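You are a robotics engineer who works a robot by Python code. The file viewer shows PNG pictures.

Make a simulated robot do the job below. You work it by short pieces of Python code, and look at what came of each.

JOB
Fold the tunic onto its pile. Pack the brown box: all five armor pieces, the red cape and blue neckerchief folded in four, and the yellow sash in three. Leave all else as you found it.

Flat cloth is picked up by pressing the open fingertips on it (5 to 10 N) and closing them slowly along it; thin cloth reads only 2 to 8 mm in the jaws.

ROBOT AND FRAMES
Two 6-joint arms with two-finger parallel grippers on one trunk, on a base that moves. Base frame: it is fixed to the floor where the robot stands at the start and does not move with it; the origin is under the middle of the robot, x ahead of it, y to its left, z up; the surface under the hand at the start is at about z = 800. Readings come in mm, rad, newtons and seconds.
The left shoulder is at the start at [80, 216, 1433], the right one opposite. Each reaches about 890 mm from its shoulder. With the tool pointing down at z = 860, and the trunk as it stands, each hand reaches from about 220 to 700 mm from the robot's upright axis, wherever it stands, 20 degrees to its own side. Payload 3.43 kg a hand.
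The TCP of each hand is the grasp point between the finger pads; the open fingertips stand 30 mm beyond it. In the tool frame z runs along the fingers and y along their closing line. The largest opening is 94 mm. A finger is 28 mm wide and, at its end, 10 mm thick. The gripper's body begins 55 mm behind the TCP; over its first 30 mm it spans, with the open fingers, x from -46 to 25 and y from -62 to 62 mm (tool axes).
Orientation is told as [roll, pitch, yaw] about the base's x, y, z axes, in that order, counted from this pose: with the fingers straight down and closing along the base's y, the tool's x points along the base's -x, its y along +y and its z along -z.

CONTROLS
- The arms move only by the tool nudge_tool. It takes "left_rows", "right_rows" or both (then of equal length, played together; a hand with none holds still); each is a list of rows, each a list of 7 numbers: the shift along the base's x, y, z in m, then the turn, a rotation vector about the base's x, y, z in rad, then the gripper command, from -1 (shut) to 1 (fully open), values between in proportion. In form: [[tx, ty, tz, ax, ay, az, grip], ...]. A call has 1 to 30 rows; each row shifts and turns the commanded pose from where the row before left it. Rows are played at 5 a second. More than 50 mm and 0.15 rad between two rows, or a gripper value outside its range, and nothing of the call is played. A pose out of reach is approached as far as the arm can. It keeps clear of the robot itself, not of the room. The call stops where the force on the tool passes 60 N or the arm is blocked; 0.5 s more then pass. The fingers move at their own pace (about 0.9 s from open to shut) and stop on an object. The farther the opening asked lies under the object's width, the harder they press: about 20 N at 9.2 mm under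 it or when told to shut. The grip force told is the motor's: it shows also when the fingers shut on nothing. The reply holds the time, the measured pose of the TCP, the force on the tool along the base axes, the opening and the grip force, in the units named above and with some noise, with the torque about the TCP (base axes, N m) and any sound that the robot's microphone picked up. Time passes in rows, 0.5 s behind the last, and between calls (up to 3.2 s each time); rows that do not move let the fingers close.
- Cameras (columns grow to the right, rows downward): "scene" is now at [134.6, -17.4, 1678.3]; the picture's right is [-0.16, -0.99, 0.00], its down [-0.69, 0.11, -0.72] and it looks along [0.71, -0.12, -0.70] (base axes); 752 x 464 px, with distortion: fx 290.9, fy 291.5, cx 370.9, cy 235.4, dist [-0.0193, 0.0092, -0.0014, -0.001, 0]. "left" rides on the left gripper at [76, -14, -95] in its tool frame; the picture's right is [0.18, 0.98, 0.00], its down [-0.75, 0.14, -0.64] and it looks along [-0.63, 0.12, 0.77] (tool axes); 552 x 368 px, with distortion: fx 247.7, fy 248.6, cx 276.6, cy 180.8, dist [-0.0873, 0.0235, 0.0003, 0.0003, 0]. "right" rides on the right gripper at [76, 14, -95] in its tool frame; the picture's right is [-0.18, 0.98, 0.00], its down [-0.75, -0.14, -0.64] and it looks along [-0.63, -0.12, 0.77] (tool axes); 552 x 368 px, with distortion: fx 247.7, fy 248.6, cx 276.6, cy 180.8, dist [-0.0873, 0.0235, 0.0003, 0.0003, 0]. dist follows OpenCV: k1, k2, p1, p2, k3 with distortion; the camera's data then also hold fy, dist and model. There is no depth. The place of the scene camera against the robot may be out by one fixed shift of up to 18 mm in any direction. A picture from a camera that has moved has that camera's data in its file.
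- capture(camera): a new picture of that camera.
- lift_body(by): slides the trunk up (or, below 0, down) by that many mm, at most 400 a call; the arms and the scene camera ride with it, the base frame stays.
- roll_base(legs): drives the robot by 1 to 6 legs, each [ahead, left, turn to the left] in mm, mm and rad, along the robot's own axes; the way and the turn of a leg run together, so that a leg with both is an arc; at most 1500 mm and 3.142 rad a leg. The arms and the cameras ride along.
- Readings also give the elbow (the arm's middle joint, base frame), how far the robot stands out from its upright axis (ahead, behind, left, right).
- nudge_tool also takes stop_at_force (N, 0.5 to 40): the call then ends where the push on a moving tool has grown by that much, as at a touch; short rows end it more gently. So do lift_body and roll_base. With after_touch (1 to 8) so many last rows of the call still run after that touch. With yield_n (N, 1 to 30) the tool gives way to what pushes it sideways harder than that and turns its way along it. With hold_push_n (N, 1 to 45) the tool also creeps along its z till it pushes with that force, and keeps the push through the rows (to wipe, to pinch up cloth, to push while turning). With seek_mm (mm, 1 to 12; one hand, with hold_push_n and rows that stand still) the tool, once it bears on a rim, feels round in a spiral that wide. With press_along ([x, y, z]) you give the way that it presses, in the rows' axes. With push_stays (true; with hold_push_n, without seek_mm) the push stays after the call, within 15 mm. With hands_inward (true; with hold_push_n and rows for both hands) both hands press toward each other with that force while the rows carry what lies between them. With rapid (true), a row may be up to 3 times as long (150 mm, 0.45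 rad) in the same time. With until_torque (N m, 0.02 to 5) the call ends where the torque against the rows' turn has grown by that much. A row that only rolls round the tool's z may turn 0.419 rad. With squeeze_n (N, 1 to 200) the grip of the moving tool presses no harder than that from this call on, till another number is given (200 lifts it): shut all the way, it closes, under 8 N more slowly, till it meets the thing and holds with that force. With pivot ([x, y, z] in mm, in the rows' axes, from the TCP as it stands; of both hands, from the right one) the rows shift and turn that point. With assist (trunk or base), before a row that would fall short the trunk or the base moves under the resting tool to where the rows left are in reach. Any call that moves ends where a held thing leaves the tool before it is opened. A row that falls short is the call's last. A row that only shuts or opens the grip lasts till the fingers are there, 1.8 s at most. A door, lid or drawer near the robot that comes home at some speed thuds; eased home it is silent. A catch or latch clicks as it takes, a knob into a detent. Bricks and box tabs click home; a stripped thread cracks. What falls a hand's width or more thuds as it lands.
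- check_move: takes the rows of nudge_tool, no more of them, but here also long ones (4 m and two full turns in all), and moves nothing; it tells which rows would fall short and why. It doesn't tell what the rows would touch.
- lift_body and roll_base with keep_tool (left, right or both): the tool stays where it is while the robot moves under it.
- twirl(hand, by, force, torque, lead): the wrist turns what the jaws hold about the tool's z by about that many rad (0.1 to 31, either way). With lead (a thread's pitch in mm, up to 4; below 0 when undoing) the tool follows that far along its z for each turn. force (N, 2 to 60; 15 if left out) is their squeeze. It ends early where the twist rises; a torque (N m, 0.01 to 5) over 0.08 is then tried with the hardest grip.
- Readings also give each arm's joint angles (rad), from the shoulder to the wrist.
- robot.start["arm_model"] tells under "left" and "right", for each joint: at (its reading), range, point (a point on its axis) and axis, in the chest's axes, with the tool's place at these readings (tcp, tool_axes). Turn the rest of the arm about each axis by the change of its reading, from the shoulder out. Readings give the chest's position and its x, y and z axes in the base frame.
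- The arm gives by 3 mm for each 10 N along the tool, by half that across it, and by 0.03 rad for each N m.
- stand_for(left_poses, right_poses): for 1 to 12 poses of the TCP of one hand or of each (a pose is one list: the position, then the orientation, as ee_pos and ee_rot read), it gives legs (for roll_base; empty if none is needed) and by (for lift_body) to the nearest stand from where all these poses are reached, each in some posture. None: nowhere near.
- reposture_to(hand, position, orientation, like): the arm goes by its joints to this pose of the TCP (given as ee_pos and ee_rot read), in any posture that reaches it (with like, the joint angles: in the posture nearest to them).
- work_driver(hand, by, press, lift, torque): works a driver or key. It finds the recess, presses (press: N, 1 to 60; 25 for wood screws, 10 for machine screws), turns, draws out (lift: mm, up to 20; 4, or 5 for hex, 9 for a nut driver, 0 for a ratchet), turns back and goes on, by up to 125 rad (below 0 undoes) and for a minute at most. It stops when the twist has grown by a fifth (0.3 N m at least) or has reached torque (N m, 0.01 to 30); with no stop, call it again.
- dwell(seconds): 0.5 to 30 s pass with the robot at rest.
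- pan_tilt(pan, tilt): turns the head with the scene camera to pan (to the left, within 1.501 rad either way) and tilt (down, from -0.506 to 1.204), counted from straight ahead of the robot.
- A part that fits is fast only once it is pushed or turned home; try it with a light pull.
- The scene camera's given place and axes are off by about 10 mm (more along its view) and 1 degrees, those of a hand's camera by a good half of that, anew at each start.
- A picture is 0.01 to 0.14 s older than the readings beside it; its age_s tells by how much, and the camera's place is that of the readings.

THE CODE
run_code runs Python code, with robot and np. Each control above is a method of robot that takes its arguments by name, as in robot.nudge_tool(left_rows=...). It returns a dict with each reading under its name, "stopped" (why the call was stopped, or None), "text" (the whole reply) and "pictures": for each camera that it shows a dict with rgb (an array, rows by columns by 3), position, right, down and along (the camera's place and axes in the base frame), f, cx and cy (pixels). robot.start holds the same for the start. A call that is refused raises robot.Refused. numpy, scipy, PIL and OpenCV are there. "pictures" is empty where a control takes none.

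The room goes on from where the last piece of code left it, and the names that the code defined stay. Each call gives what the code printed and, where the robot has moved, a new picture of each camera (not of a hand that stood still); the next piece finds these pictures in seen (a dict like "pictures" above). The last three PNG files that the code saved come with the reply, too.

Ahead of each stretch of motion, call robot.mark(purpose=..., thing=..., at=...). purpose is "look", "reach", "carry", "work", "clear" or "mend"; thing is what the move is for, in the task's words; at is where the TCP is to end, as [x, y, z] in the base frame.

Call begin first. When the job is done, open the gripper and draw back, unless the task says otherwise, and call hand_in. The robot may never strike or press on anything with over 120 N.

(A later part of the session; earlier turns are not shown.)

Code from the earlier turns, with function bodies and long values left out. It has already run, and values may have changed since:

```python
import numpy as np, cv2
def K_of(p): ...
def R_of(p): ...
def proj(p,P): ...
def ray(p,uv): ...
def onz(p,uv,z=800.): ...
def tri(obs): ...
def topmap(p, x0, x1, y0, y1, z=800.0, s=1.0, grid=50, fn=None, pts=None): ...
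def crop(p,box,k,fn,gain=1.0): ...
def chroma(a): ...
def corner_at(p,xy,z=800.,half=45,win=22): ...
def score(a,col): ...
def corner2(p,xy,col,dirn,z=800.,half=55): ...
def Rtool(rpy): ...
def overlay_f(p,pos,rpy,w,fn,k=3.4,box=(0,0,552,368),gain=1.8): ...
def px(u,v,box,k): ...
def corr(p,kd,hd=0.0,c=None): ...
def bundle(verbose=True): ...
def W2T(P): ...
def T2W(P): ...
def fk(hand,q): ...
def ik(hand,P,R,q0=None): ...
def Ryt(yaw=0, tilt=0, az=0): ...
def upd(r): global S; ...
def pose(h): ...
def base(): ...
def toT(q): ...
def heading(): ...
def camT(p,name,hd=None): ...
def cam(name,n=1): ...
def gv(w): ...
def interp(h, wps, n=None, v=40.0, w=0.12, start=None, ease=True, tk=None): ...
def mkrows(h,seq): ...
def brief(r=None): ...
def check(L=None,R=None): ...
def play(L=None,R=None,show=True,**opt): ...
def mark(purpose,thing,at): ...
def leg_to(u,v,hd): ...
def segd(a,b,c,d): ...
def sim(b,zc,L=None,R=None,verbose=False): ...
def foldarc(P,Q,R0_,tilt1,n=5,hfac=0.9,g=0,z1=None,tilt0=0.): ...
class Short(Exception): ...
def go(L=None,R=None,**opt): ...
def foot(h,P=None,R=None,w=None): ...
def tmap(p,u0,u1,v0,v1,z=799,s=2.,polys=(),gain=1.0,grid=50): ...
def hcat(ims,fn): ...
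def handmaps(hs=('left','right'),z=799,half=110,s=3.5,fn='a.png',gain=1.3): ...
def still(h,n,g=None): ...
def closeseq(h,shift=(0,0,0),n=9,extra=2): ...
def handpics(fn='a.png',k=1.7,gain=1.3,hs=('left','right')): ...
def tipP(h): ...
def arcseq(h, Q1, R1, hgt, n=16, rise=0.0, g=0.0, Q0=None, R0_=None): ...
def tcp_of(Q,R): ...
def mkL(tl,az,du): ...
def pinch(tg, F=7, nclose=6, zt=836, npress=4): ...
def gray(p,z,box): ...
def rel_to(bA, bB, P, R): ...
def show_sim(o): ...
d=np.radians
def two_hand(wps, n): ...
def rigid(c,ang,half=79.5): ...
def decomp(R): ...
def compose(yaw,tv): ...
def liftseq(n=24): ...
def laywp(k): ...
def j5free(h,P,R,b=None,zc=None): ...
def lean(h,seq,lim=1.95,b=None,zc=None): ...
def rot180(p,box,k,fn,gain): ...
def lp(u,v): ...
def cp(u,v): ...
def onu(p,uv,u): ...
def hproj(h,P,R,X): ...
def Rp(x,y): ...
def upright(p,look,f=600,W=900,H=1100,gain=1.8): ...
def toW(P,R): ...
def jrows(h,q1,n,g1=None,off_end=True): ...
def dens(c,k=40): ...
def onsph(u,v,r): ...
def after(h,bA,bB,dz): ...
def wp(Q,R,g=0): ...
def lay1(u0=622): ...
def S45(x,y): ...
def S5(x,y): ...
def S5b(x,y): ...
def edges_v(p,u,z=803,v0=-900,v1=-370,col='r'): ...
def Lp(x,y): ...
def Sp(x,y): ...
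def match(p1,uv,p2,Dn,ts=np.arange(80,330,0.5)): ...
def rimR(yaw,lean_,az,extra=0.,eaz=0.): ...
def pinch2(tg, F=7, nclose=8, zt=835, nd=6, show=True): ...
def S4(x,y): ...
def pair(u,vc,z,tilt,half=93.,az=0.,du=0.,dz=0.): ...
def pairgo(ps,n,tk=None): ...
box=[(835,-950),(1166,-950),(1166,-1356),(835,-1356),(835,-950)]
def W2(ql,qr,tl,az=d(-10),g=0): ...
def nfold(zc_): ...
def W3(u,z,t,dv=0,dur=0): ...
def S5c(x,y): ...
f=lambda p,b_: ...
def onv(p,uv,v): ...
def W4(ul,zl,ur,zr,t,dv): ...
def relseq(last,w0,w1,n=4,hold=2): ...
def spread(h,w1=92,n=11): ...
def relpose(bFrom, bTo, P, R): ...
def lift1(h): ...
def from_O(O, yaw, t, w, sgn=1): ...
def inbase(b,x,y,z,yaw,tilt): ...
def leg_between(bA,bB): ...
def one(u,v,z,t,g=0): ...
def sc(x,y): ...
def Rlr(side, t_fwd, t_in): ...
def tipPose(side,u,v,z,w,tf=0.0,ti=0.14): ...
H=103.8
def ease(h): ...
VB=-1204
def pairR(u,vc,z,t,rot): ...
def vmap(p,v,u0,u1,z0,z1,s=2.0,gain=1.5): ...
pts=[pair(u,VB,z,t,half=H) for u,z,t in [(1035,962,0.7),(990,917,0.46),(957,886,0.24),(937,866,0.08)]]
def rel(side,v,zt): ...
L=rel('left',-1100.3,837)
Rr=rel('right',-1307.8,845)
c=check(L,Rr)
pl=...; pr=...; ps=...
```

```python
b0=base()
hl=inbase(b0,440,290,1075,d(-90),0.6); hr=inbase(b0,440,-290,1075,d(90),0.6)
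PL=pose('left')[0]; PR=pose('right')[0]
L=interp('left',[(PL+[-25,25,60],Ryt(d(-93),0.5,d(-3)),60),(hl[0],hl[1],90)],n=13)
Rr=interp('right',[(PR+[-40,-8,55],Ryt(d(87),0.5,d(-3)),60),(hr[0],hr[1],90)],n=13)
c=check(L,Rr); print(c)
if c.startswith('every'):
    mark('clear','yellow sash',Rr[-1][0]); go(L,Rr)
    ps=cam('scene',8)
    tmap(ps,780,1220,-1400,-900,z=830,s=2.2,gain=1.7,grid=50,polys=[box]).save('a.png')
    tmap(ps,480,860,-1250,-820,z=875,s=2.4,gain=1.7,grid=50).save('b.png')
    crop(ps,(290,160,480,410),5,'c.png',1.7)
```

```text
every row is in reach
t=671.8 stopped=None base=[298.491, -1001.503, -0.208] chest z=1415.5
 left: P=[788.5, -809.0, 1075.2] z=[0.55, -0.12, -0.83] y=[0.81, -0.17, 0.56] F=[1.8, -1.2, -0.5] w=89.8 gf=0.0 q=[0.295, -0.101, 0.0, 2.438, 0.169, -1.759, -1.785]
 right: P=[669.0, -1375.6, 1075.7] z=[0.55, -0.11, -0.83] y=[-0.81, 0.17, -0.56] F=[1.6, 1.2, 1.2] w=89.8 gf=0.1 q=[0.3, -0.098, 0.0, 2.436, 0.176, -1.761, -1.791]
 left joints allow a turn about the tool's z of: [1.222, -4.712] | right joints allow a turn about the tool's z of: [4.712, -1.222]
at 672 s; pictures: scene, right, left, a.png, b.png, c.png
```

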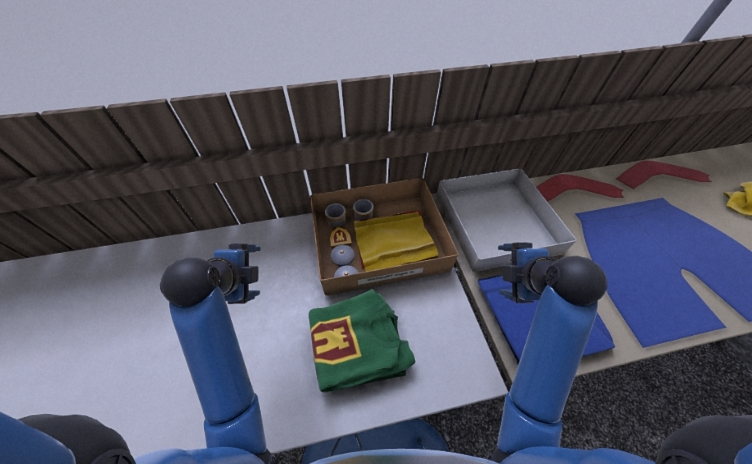

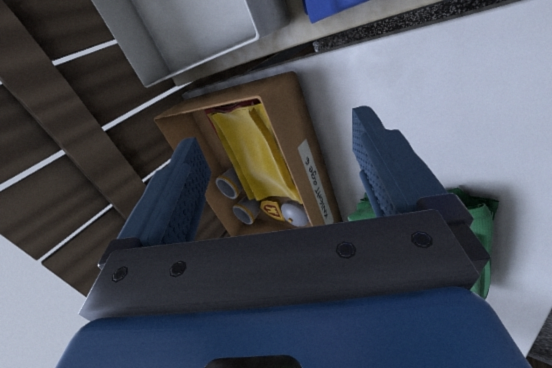

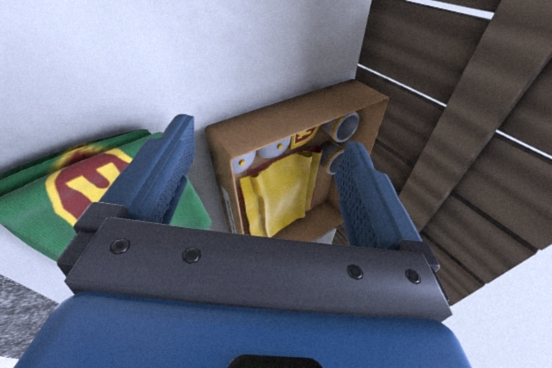

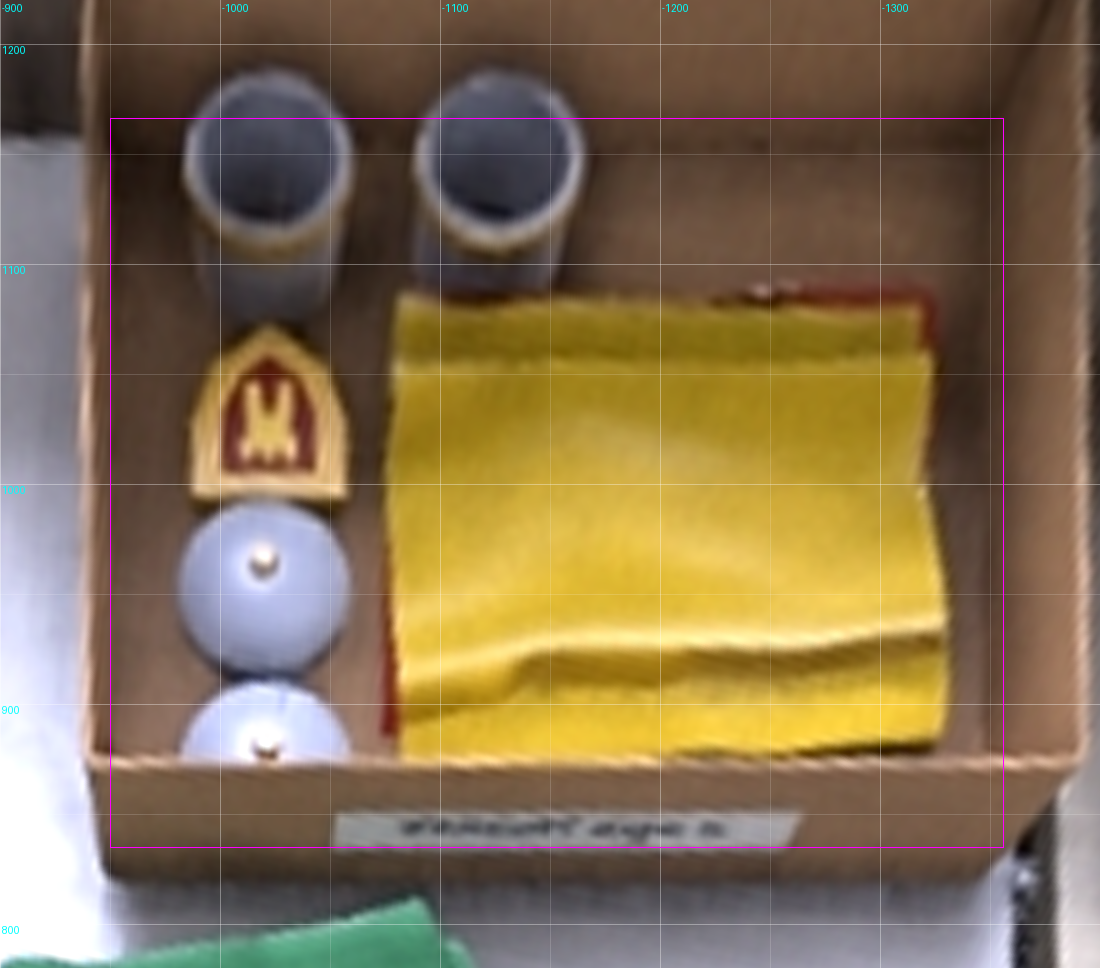

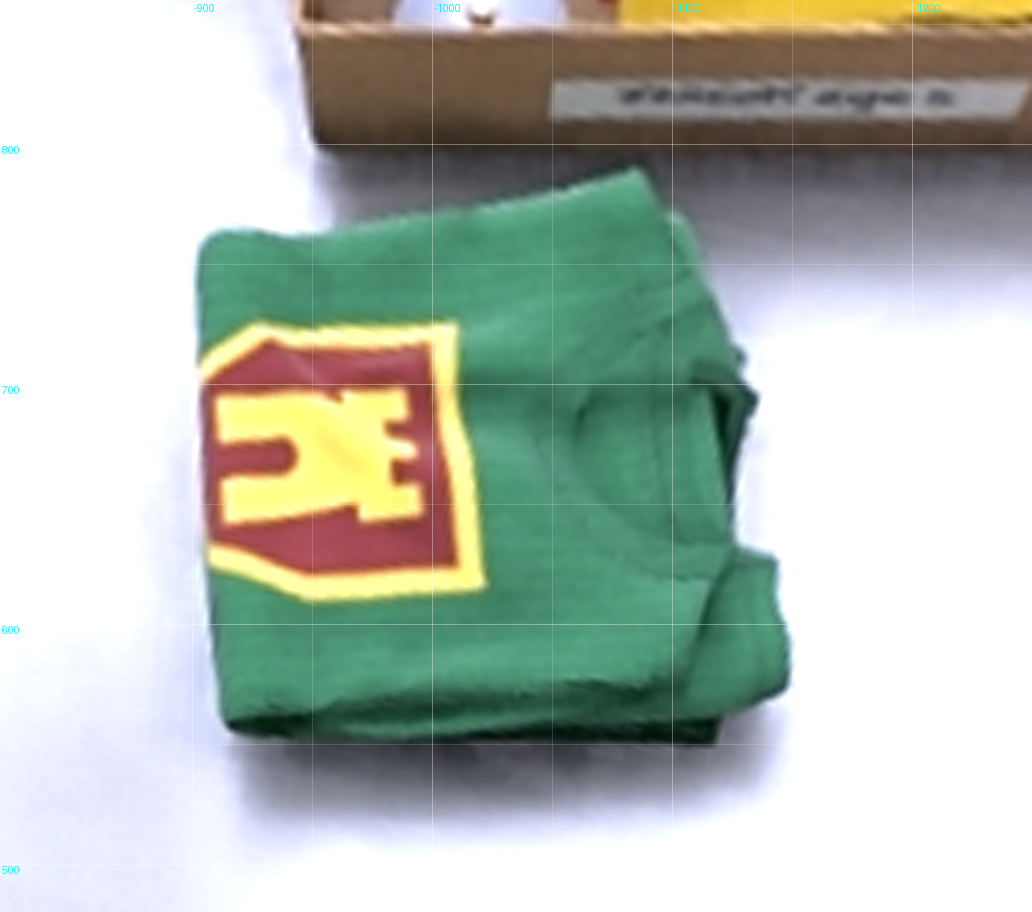

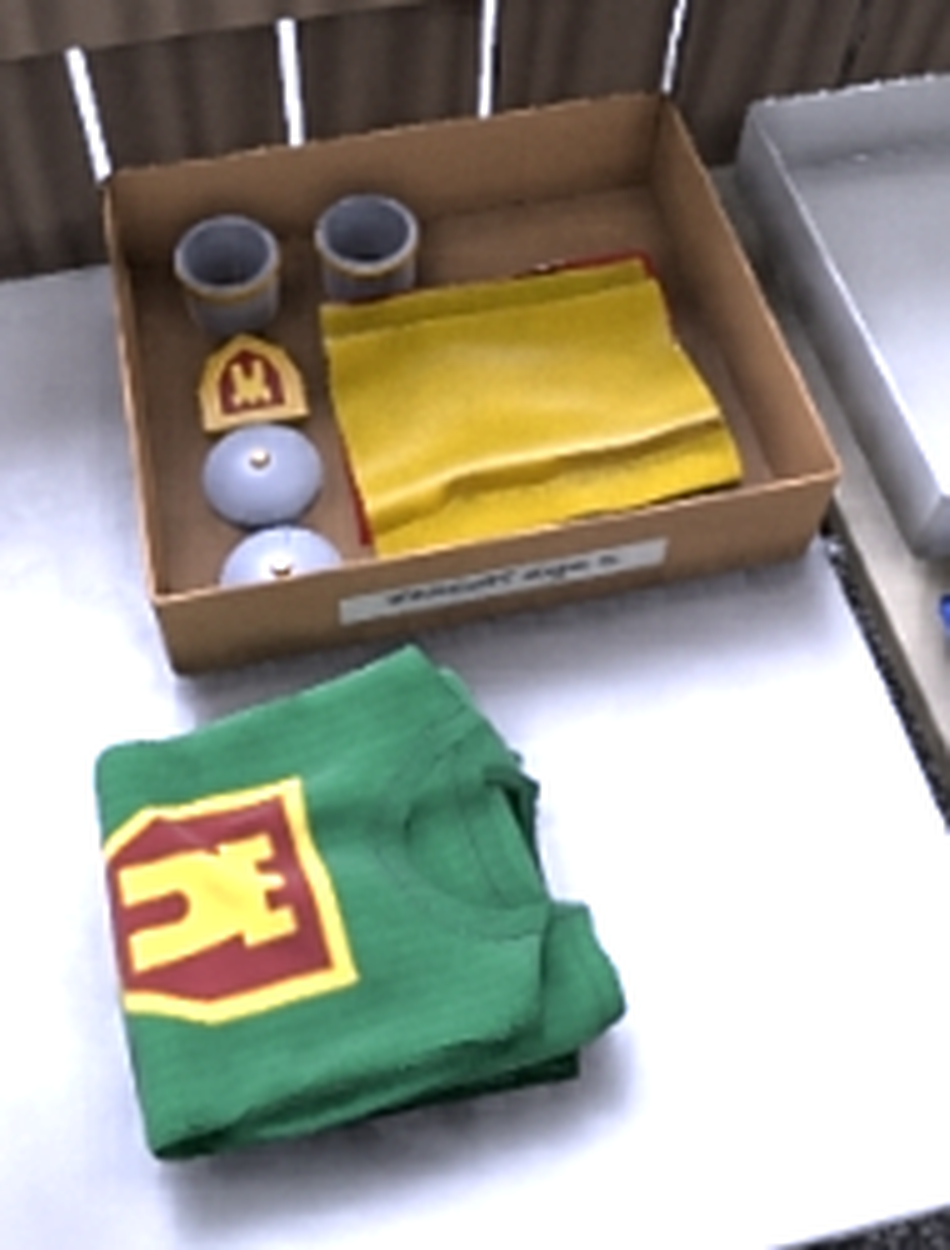

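Request:
hand_in()

```text
Handed in.
```

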